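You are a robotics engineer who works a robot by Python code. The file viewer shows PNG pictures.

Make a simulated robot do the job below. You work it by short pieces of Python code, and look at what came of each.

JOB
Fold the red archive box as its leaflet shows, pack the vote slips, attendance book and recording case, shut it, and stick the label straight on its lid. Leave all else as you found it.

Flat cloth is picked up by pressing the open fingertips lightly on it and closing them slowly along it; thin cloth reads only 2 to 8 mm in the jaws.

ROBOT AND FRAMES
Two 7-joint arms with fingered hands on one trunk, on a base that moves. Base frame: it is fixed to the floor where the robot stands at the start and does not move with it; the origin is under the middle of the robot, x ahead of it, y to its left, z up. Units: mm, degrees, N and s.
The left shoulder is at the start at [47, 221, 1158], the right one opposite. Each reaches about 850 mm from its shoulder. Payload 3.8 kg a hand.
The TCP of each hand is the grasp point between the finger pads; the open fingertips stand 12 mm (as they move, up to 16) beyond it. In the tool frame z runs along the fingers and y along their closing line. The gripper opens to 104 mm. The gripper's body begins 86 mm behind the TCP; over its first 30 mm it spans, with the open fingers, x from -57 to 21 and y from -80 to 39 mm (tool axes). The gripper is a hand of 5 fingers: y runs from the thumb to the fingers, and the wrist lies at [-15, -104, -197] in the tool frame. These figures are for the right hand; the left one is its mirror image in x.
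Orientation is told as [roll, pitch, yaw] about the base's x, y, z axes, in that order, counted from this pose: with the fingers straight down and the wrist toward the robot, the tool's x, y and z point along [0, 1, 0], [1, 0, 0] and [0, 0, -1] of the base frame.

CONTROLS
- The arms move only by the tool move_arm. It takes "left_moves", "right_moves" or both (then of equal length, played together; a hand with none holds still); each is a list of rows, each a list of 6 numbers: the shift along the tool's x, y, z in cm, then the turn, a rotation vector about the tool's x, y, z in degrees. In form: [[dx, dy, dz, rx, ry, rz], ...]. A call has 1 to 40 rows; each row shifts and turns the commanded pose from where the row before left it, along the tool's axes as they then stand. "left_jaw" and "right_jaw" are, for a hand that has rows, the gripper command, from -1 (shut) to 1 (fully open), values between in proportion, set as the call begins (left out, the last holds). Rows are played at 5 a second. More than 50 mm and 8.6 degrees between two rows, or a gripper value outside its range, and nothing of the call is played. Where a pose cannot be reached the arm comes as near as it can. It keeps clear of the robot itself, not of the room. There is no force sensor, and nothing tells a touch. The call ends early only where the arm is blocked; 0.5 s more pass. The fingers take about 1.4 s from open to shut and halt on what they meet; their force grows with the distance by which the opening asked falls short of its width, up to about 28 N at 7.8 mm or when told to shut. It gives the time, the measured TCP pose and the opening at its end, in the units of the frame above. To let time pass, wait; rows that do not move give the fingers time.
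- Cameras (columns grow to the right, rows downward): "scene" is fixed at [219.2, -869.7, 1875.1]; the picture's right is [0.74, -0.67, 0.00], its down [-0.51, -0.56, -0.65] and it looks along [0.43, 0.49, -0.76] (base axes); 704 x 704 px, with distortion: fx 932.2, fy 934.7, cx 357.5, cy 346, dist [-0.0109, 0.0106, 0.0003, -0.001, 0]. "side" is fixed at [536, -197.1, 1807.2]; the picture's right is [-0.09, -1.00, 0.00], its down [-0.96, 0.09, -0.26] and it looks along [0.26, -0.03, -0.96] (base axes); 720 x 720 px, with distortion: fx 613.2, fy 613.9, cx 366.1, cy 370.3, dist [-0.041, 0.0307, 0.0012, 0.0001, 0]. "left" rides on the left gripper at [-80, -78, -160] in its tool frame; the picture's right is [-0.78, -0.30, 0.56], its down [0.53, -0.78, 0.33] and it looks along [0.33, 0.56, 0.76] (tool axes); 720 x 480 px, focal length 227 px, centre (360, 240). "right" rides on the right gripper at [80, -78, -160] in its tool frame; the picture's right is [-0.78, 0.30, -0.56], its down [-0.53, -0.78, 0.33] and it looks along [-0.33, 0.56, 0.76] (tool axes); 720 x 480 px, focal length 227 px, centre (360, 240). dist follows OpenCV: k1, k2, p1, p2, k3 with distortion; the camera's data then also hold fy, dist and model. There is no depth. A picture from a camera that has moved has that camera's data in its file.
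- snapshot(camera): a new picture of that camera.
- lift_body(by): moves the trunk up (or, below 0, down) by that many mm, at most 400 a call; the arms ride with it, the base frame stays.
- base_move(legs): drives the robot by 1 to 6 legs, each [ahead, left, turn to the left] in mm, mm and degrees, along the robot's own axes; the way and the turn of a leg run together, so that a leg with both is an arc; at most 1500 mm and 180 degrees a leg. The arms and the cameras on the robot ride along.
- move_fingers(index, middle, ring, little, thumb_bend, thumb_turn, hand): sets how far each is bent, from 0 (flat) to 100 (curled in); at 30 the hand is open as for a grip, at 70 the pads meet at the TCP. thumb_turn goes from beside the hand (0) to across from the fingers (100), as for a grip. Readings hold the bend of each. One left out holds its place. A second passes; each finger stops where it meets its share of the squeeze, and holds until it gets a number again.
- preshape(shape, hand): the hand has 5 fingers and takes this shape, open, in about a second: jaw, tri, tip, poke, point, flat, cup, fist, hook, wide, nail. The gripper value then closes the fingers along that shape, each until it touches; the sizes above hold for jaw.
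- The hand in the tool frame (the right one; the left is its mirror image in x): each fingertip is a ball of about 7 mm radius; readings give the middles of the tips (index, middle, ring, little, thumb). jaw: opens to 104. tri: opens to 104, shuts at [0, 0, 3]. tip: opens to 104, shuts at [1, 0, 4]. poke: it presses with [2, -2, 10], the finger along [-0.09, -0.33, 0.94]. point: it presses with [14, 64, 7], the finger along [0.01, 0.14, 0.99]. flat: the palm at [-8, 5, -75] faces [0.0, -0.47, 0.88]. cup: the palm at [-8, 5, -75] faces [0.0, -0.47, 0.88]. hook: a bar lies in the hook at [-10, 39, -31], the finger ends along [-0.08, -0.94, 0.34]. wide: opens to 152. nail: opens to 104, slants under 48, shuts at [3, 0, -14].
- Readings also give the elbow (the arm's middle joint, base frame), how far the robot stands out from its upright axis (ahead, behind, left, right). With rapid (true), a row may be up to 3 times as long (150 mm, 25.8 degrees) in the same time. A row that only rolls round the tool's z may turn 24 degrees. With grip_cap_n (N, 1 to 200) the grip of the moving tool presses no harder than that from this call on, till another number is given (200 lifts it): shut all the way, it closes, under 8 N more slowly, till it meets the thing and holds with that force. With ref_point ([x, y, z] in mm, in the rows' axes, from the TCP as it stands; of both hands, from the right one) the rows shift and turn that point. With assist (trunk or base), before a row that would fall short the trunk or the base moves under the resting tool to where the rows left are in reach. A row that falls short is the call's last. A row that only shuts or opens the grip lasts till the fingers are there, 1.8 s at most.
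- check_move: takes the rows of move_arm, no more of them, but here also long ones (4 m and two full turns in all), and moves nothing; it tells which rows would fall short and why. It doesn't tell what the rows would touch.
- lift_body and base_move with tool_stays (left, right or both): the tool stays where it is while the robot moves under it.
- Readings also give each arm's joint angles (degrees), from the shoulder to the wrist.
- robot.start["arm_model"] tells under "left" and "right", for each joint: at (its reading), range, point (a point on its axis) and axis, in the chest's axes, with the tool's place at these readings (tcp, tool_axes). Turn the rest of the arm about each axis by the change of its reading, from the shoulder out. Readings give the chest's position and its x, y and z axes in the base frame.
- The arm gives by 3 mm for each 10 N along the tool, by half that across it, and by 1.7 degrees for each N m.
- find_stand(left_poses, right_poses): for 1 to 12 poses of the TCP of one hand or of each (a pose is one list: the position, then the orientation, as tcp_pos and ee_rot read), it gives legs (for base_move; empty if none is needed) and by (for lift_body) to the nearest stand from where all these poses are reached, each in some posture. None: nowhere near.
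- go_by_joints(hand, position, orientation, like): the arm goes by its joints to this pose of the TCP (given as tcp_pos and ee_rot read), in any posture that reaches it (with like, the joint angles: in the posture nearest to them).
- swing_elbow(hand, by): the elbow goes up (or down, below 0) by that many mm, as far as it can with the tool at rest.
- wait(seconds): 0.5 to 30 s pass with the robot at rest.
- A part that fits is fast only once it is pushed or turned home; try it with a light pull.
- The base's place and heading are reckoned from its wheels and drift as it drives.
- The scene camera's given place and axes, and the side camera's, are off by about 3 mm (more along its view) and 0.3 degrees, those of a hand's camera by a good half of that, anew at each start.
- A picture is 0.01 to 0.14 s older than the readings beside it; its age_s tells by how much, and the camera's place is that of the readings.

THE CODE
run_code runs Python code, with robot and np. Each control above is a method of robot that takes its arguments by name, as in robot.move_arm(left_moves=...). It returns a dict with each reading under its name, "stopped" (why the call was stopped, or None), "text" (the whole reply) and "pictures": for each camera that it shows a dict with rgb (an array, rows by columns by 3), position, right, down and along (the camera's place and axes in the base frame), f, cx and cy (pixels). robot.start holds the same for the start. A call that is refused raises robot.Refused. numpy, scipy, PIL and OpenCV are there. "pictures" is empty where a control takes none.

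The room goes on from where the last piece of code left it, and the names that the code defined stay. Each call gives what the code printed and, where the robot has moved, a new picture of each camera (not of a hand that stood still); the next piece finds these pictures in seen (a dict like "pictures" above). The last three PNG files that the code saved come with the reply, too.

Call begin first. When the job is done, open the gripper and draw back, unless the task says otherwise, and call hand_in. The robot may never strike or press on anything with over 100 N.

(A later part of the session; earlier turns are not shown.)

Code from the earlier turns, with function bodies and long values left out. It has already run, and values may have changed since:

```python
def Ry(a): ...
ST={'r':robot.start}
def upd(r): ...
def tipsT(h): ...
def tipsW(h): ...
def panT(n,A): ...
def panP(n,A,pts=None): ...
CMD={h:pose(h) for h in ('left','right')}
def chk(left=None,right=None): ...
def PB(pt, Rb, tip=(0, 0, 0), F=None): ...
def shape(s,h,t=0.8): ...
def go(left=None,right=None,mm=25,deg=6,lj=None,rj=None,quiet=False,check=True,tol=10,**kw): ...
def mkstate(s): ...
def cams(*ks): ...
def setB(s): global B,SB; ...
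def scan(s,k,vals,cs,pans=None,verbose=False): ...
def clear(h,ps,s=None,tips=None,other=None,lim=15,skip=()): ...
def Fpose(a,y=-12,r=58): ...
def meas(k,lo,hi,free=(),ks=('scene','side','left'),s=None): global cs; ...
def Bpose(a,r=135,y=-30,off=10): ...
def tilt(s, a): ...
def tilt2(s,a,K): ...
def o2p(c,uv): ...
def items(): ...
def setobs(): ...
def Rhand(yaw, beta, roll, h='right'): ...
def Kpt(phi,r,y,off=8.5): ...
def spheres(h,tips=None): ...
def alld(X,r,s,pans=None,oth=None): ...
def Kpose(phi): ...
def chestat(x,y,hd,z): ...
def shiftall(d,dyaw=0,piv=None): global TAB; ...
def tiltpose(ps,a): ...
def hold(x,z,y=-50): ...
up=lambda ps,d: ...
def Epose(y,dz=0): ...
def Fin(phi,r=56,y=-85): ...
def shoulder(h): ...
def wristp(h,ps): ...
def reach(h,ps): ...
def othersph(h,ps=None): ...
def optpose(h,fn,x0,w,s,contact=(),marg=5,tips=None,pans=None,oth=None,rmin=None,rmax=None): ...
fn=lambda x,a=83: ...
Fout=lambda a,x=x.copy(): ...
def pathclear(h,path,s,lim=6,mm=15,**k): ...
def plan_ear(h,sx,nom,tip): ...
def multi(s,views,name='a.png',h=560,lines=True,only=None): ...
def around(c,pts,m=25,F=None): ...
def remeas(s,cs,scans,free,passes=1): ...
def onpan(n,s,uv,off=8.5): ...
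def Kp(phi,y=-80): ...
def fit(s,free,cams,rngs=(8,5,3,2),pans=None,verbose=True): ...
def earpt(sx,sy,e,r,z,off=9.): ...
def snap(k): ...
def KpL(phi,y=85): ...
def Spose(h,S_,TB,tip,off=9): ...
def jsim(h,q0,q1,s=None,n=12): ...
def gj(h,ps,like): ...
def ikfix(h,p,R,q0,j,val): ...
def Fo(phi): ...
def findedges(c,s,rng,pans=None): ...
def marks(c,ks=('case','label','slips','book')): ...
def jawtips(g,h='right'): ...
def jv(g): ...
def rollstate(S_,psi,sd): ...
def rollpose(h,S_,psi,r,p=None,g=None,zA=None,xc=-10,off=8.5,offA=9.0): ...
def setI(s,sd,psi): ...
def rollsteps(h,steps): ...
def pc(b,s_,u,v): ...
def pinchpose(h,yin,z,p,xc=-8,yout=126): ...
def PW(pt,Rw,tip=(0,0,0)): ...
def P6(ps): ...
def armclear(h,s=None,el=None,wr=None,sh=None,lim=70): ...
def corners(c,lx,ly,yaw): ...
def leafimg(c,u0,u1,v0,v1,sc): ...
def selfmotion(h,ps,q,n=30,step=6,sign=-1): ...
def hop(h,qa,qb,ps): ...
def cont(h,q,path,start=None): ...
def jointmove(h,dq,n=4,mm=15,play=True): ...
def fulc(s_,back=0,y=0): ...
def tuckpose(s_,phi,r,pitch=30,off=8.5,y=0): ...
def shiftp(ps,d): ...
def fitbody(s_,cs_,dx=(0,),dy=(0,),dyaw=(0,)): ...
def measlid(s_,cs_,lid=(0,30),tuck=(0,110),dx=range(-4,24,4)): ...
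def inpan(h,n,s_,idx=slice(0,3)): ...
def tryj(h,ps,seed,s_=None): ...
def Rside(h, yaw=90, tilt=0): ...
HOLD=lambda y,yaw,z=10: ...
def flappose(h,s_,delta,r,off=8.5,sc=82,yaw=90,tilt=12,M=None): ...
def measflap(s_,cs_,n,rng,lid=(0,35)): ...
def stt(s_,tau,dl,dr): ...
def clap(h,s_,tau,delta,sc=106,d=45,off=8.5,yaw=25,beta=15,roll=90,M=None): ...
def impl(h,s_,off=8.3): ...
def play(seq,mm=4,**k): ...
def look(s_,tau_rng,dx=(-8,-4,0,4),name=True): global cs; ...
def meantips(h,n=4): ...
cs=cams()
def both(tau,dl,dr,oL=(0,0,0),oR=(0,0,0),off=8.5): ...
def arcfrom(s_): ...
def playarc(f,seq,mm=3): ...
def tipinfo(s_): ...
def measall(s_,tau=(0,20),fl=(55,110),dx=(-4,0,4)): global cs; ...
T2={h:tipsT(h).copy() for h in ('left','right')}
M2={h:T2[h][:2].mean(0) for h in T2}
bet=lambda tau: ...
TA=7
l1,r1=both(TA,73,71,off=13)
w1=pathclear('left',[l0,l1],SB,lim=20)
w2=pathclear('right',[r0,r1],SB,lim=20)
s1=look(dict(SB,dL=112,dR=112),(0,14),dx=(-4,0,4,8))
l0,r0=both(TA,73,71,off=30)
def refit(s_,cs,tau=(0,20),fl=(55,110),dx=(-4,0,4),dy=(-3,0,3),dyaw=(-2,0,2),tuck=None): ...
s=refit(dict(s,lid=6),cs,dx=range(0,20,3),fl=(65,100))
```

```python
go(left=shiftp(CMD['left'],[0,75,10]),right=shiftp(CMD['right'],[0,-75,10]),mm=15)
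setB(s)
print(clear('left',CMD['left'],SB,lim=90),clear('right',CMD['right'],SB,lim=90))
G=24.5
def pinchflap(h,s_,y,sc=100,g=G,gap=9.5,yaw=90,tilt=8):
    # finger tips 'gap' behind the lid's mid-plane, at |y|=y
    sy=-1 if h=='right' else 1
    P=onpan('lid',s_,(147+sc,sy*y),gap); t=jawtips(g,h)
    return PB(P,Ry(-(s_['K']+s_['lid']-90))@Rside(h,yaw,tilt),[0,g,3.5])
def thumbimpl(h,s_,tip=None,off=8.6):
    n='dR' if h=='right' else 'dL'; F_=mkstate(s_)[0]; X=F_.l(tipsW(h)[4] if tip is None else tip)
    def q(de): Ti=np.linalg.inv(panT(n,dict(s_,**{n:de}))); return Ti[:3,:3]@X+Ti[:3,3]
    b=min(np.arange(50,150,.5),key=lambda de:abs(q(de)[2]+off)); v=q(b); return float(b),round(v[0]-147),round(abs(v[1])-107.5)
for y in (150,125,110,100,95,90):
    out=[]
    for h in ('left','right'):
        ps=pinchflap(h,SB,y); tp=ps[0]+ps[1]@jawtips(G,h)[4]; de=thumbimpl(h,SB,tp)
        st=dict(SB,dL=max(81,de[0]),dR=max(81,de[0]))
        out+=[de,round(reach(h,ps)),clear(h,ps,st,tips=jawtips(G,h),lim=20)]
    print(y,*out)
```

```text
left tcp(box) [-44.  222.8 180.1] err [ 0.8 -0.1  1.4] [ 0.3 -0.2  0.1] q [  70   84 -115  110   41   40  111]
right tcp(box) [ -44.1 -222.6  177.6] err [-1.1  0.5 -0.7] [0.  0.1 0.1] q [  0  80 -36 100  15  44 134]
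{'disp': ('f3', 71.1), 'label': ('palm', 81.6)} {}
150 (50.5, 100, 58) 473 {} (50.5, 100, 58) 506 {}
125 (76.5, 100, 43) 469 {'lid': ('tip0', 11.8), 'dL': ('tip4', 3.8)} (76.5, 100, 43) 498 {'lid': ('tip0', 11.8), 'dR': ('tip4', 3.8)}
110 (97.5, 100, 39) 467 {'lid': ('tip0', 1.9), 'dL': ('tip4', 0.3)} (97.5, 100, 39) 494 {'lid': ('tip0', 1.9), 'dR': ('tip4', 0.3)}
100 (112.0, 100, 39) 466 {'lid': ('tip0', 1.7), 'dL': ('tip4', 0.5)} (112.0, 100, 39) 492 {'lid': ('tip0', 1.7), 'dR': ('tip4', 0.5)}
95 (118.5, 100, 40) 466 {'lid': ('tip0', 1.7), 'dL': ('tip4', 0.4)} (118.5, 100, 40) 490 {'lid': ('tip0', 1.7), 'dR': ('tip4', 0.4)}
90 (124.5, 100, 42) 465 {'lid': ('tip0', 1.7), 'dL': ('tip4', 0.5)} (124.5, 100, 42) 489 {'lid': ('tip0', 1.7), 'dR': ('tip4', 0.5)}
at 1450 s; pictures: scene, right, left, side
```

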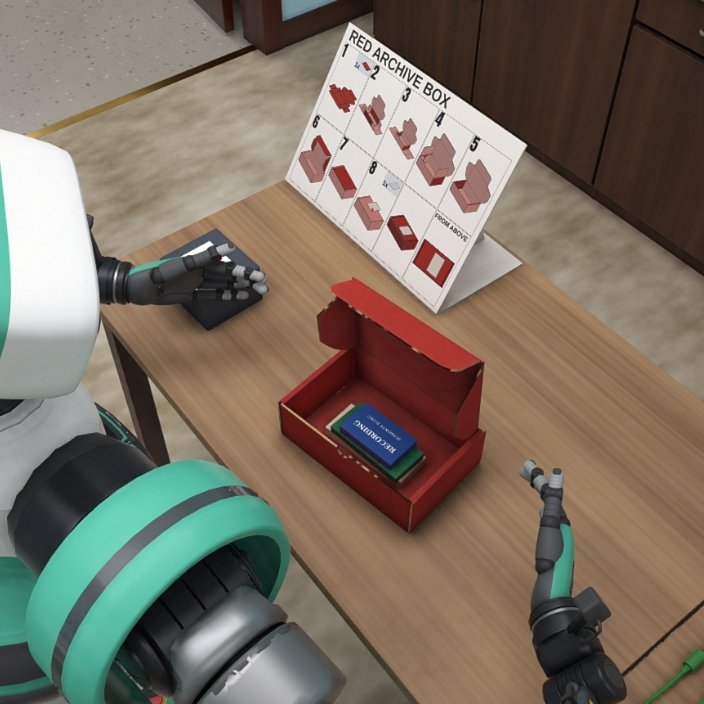

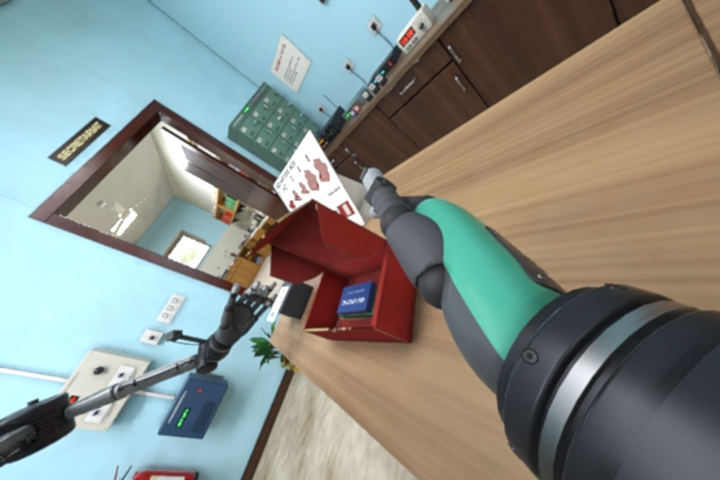

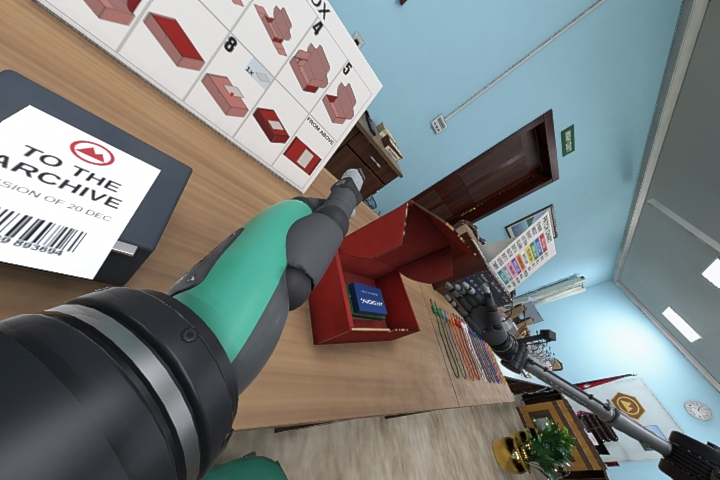

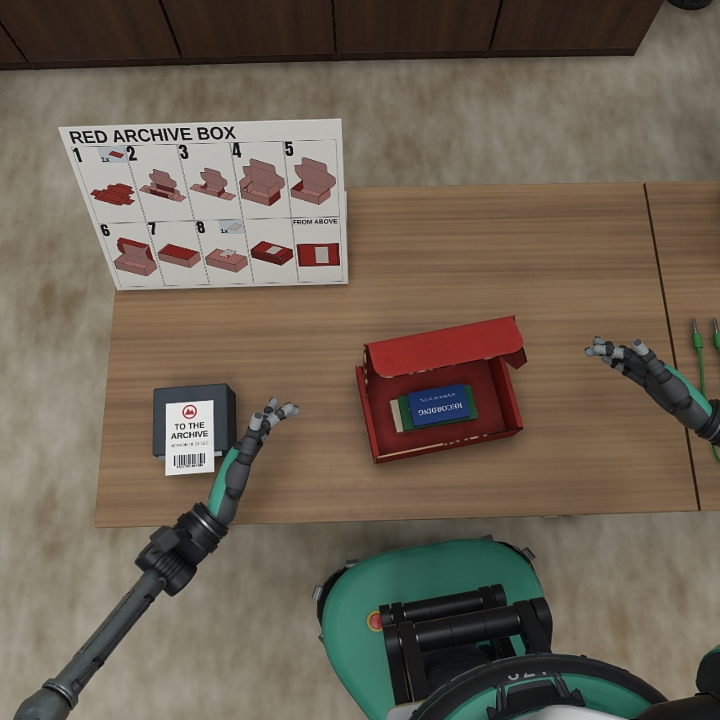

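```python
shape('jaw','left',0.5); shape('jaw','right',0.5)
go(left=CMD['left'],right=CMD['right'],lj=jv(G+2),rj=jv(G+2),quiet=True); upd(robot.wait(seconds=1))
print(tipsT('left'),tipsT('right'))
pL=pinchflap('left',SB,190,gap=12); pR=pinchflap('right',SB,190,gap=12)
pathclear('left',[pL],SB,lim=50); pathclear('right',[pR],SB,lim=50)
for h,p in (('left',pL),('right',pR)):
    q,e=cont(h,ST['r'][h+'_joint angles'],[p,pinchflap(h,SB,90)]); print(h,np.round(q),e)
    tryj(h,p,[-17,56,-8,105,139,-24,-2])
chk(left=[pL,pinchflap('left',SB,90)],right=[pR,pinchflap('right',SB,90)])
```

```text
[[ -6.8  25.7   3.6]
 [ 11.   26.1   3.9]
 [ 27.6  28.    0. ]
 [ 42.3  29.2 -12.7]
 [ -0.3 -27.6   3.6]] [[  6.6  26.7   4.2]
 [ -9.4  26.2   3.6]
 [-27.6  26.8  -0.1]
 [-43.3  29.1 -12. ]
 [  0.4 -28.    3.7]]
path {} reach 416 485
path {} reach 452 522
left [  65.   56. -100.   94.   60.   28.   90.] 0.01667291556464897
left [  9  43 -17  89 134 -39 -13] 0.1 elbow [ 329.   67. 1019.]
tcp range [-66.  162.3 131.5] [ 84.5 226.4 179. ] {'lid': ('tip4', 43.4), 'dL': ('tip4', 36.9)}
right [ 30.  52. -50.  88. -13.  29. 146.] 0.004154739497697338
right [ 16  42 -17  77 136 -51 -15] 0.1 elbow [ 418. -754. 1027.]
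tcp range [ -70.4 -334.1   83.6] [  88.2 -193.4  178.8] {'table': ('tip3', 39.5)}
every row is in reach
left fingertips at the last pose, as now bent (base frame): [[814.0, -240.0, 963.0], [815.0, -238.0, 946.0], [817.0, -231.0, 931.0], [817.0, -216.0, 918.0], [761.0, -244.0, 954.0]]
right fingertips at the last pose, as now bent (base frame): [[834.0, -416.0, 963.0], [835.0, -419.0, 947.0], [838.0, -425.0, 931.0], [842.0, -438.0, 917.0], [781.0, -424.0, 953.0]]
at 1456 s; pictures: scene, side
```

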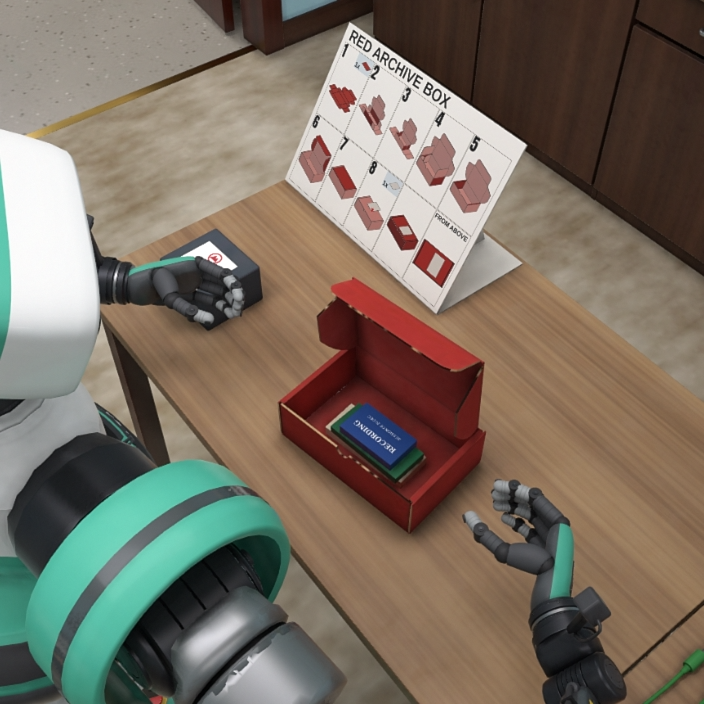

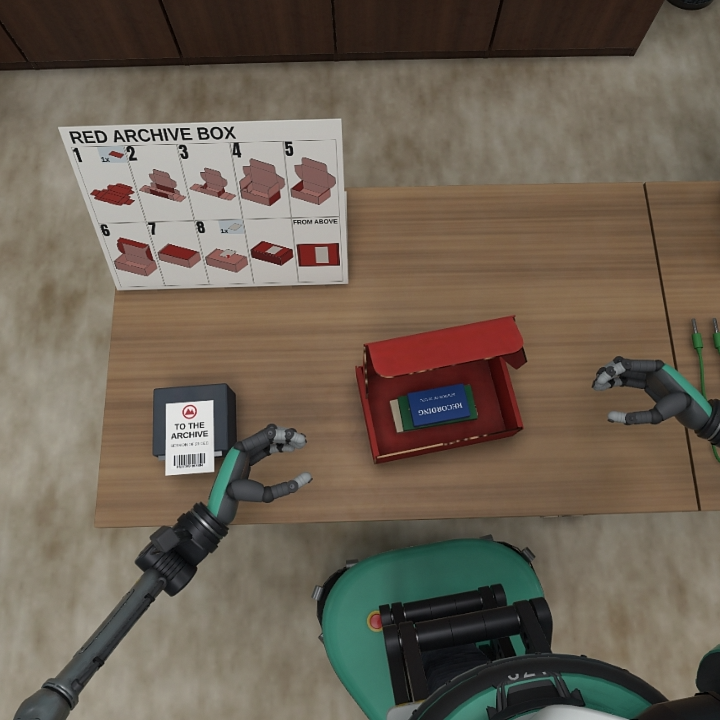

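```python
G=26.5
go(left=pL,right=pR,mm=20,quiet=True)
go(left=pinchflap('left',SB,130,g=G,gap=11.5),right=pinchflap('right',SB,130,g=G,gap=11.5),mm=12)
for h in ('left','right'): print(h,thumbimpl(h,SB),inpan(h,'lid',SB,slice(0,5)).tolist())
cs=cams(); s=refit(SB,cs,tau=(0,10),fl=(70,95))
```

```text
left tcp(box) [ 53.  132.9 171.6] err [ 0.2 -0.6 -0.1] [ 0.  -0.   0.1] q [  69   59 -106   93   56   33   96]
right tcp(box) [  52.  -133.5  172.9] err [-0.8 -0.1  1.2] [-0.2  0.1  0.4] q [ 30  54 -49  84 -13  35 147]
left (73.0, 100, 47) [[253.6, 128.4, -10.9], [235.9, 130.6, -11.3], [219.9, 136.6, -12.0], [207.2, 151.4, -14.4], [247.1, 129.3, 42.4]]
right (73.0, 102, 48) [[254.6, -128.3, -11.0], [238.8, -131.1, -10.5], [221.4, -137.4, -11.1], [207.5, -151.4, -13.5], [248.6, -130.0, 43.7]]
lid [(4, 133), (5, 120), (6, 77), (3, 42), (7, 35)]
dL [(82, 44), (80, 44), (83, 43), (85, 43), (79, 40)]
dR [(80, 45), (82, 41), (77, 39), (85, 39), (83, 38)]
{'x': 746.0, 'y': -337.1, 'yaw': 6.4, 'lid': 3.9, 'tuck': 62.0, 'dL': 81.5, 'dR': 82.1} med 0.48 n 567
at 1460 s; pictures: scene, right, left, side, a.png, b.png
```

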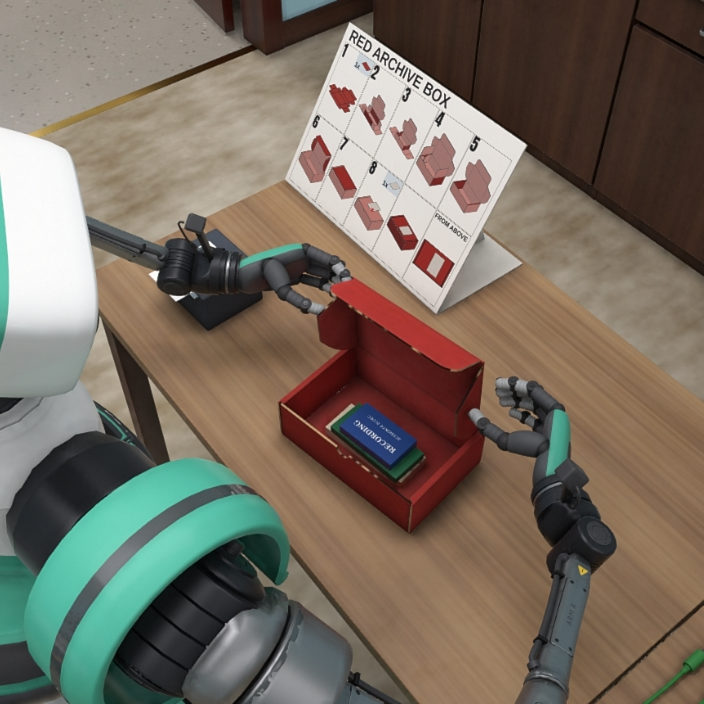

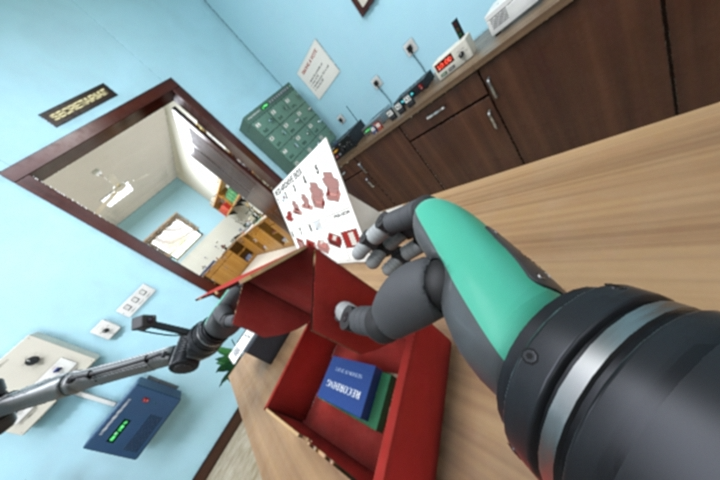

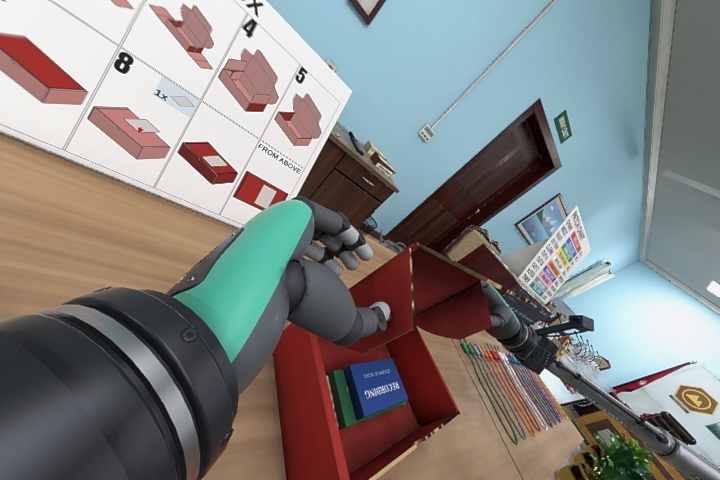

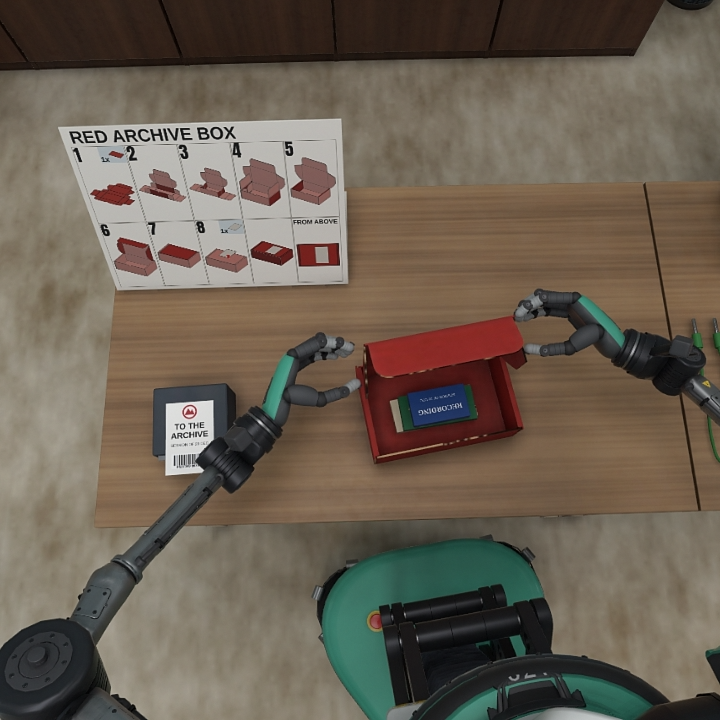

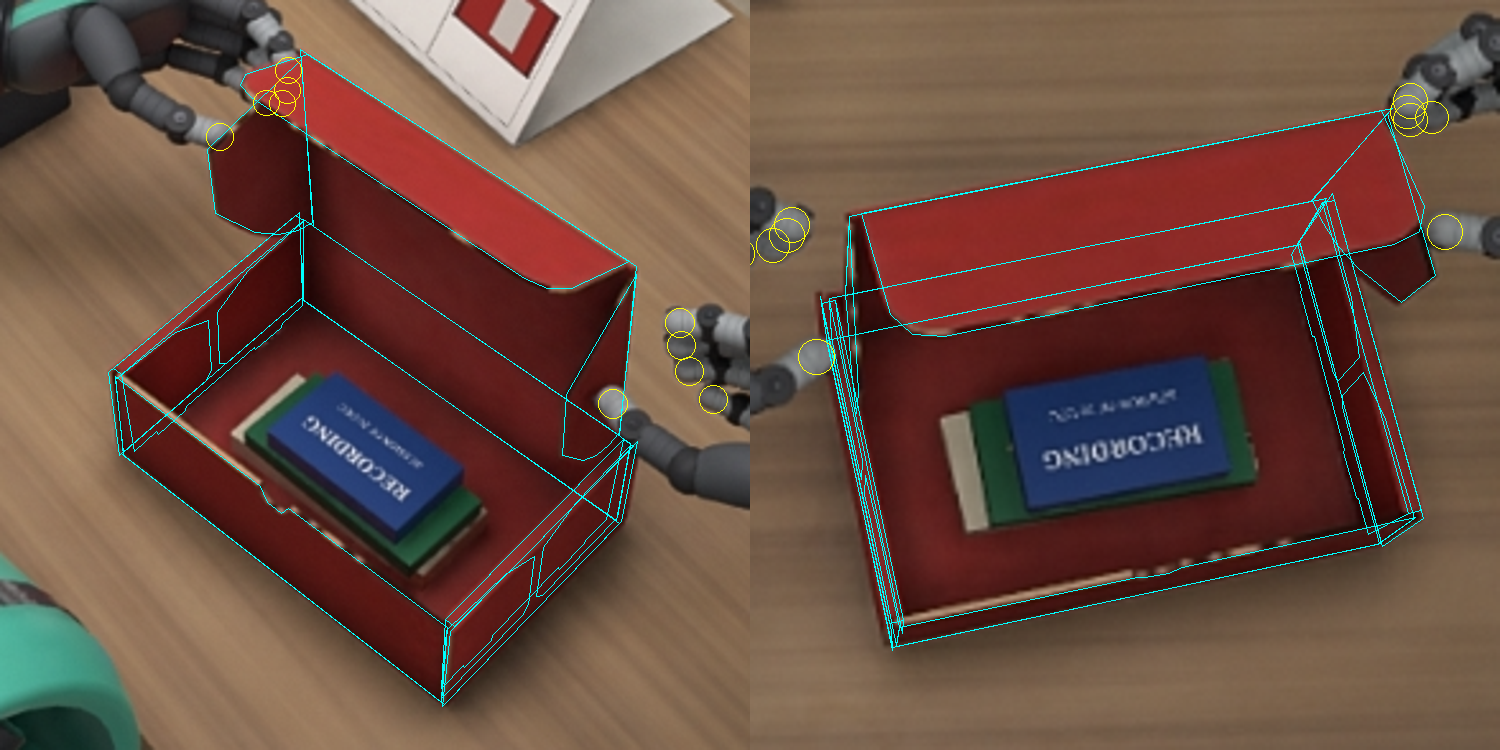

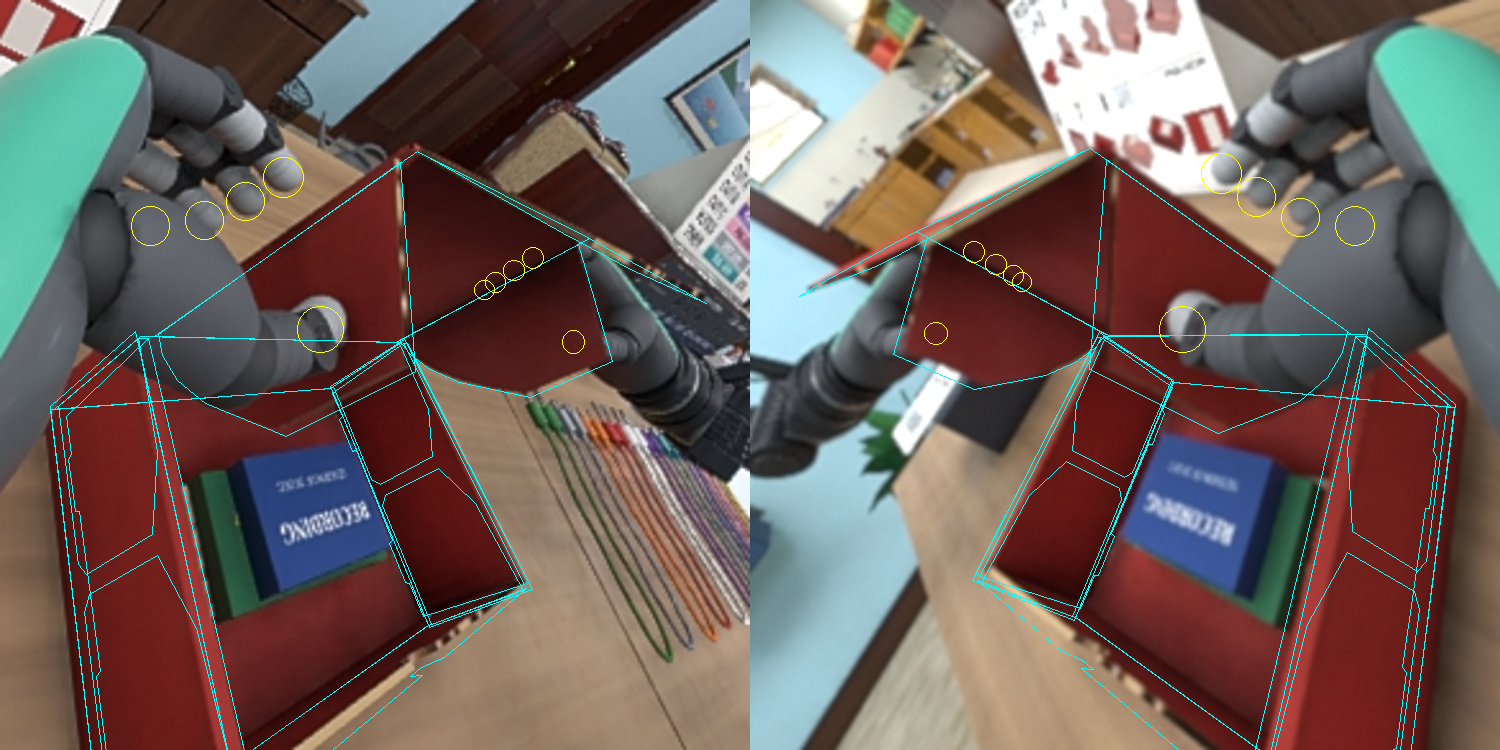

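```python
pf=lambda ys,gap=10.5,yr=None: dict(left=[pinchflap('left',SB,y,g=G,gap=gap) for y in ys],right=[pinchflap('right',SB,y,g=G,gap=gap) for y in (yr or ys)])
go(**pf([112],11.5),mm=5,quiet=True); go(**pf([100,89],9.5),mm=4)
cs=cams(); s=refit(dict(SB,dL=118,dR=118),cs,tau=(0,10),fl=(105,135))
for h in ('left','right'): print(h,thumbimpl(h,s),inpan(h,'lid',s,slice(0,5)).tolist())
```

```text
left tcp(box) [ 51.3  92.8 171.5] err [ 0.5  0.4 -0.1] [ 0.  -0.   0.1] q [  65   56 -102   94   61   28   88]
right tcp(box) [ 51.8 -92.5 171. ] err [ 1.  -0.  -0.6] [-0.3  0.1  0.1] q [ 30  52 -50  88 -13  29 146]
lid [(5, 112), (6, 104), (7, 65), (4, 50), (8, 27)]
dL [(124, 17), (121, 17), (129, 15), (132, 15), (123, 15)]
dR [(120, 21), (121, 18), (123, 17), (124, 17), (126, 17)]
{'x': 746.1, 'y': -337.1, 'yaw': 6.4, 'lid': 4.7, 'tuck': 62.2, 'dL': 120.5, 'dR': 120.4} med 0.48 n 510
left (123.0, 101, 46) [[253.4, 88.4, -10.7], [235.8, 90.5, -10.8], [219.7, 96.5, -11.3], [207.1, 111.3, -13.5], [247.7, 90.0, 43.1]]
right (123.5, 100, 46) [[252.5, -87.3, -12.1], [236.8, -90.2, -11.4], [219.3, -96.5, -11.7], [205.5, -110.6, -13.8], [247.1, -89.4, 43.0]]
at 1463 s; pictures: scene, right, left, side, a.png, b.png
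```

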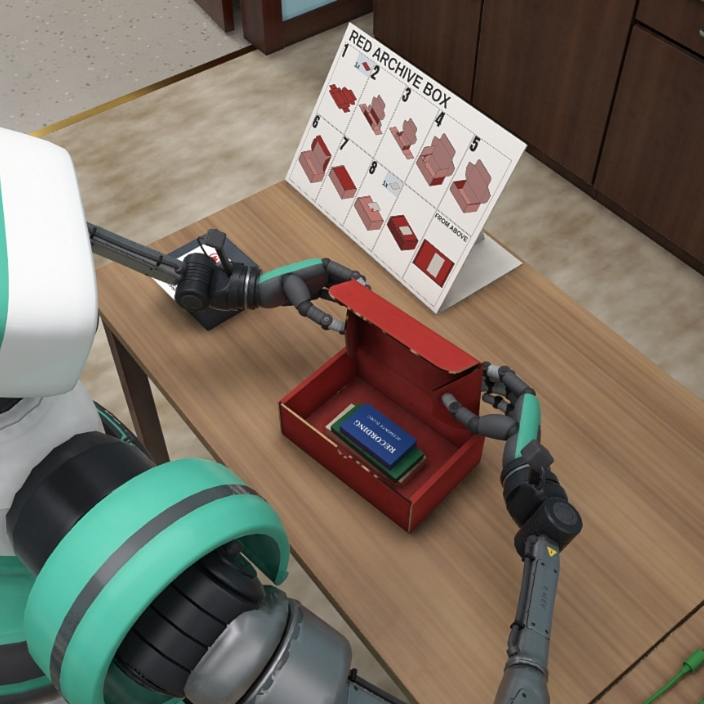

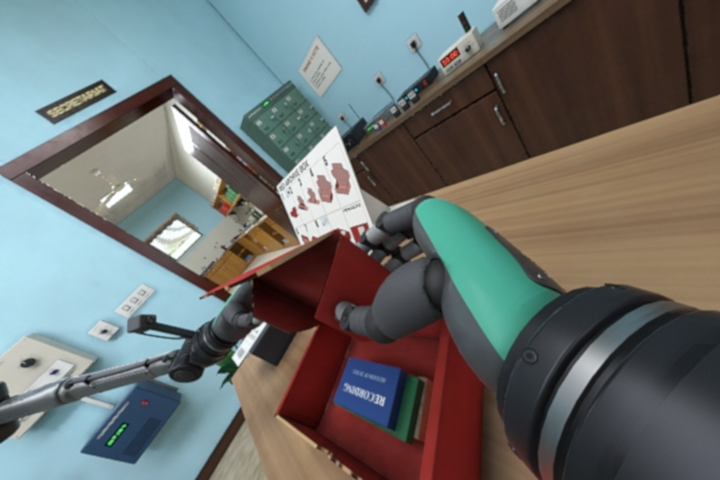

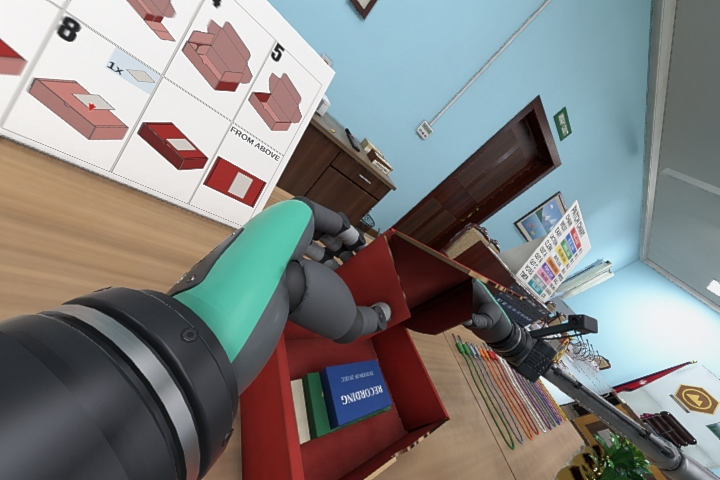

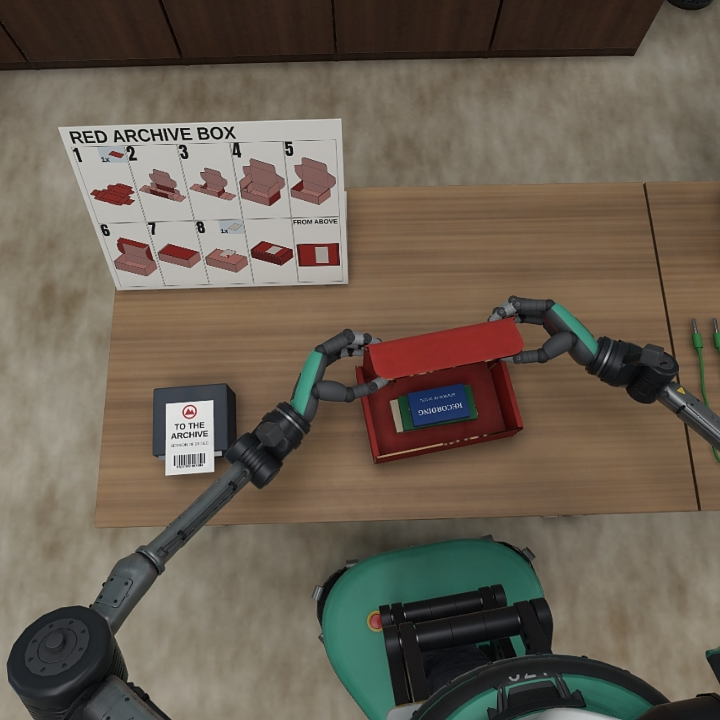

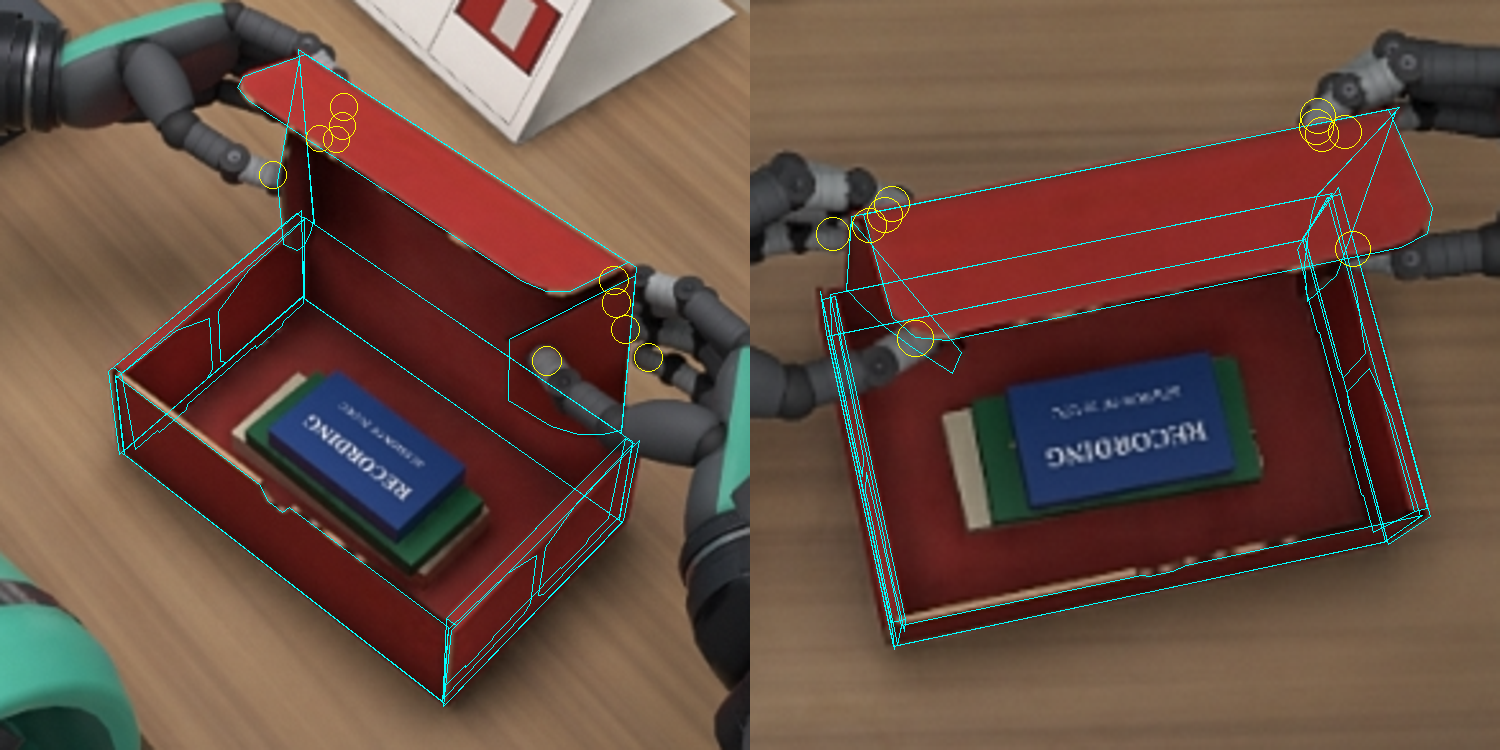

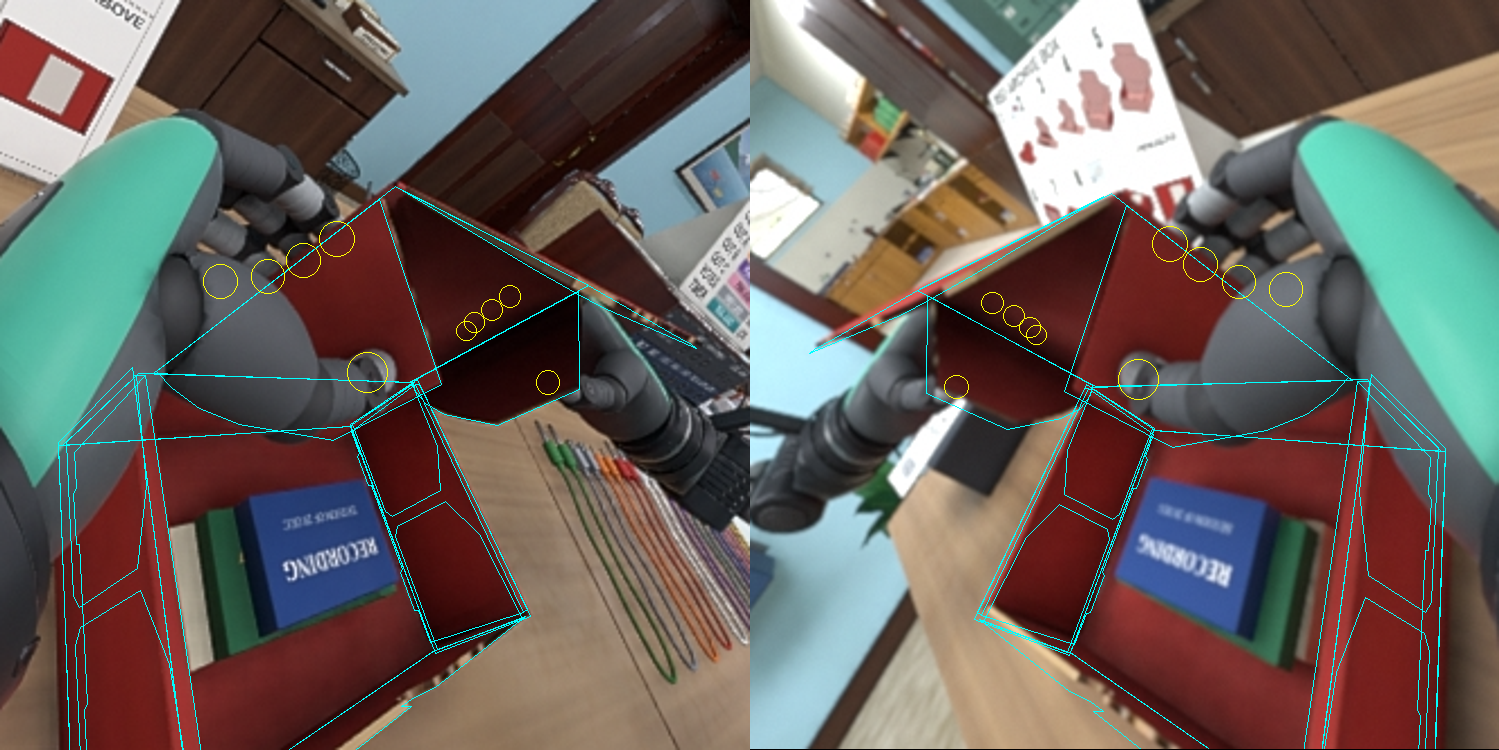

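```python
upd(robot.wait(seconds=3))
go(**pf([100,112],10.5),mm=3,quiet=True); go(**pf([135],11.5),mm=5)
cs=cams(); s=refit(s,cs,tau=(0,12),fl=(80,110))
```

```text
left tcp(box) [ 52.3 139.  172.4] err [-0.4  0.6  0.7] [ 0.  -0.   0.2] q [  68   60 -105   93   54   33   98]
right tcp(box) [  52.8 -137.8  170.8] err [-0.   0.7 -0.9] [-0.2  0.2 -0. ] q [ 29  55 -49  84 -12  35 146]
lid [(4, 136), (5, 124), (6, 82), (7, 39), (3, 36)]
dL [(93, 47), (95, 46), (96, 45), (92, 44), (98, 40)]
dR [(90, 34), (92, 33), (95, 33), (89, 32), (93, 31)]
{'x': 746.4, 'y': -337.1, 'yaw': 6.6, 'lid': 3.9, 'tuck': 62.2, 'dL': 91.6, 'dR': 91.9} med 0.47 n 571
at 1470 s; pictures: scene, right, left, side, a.png, b.png
```

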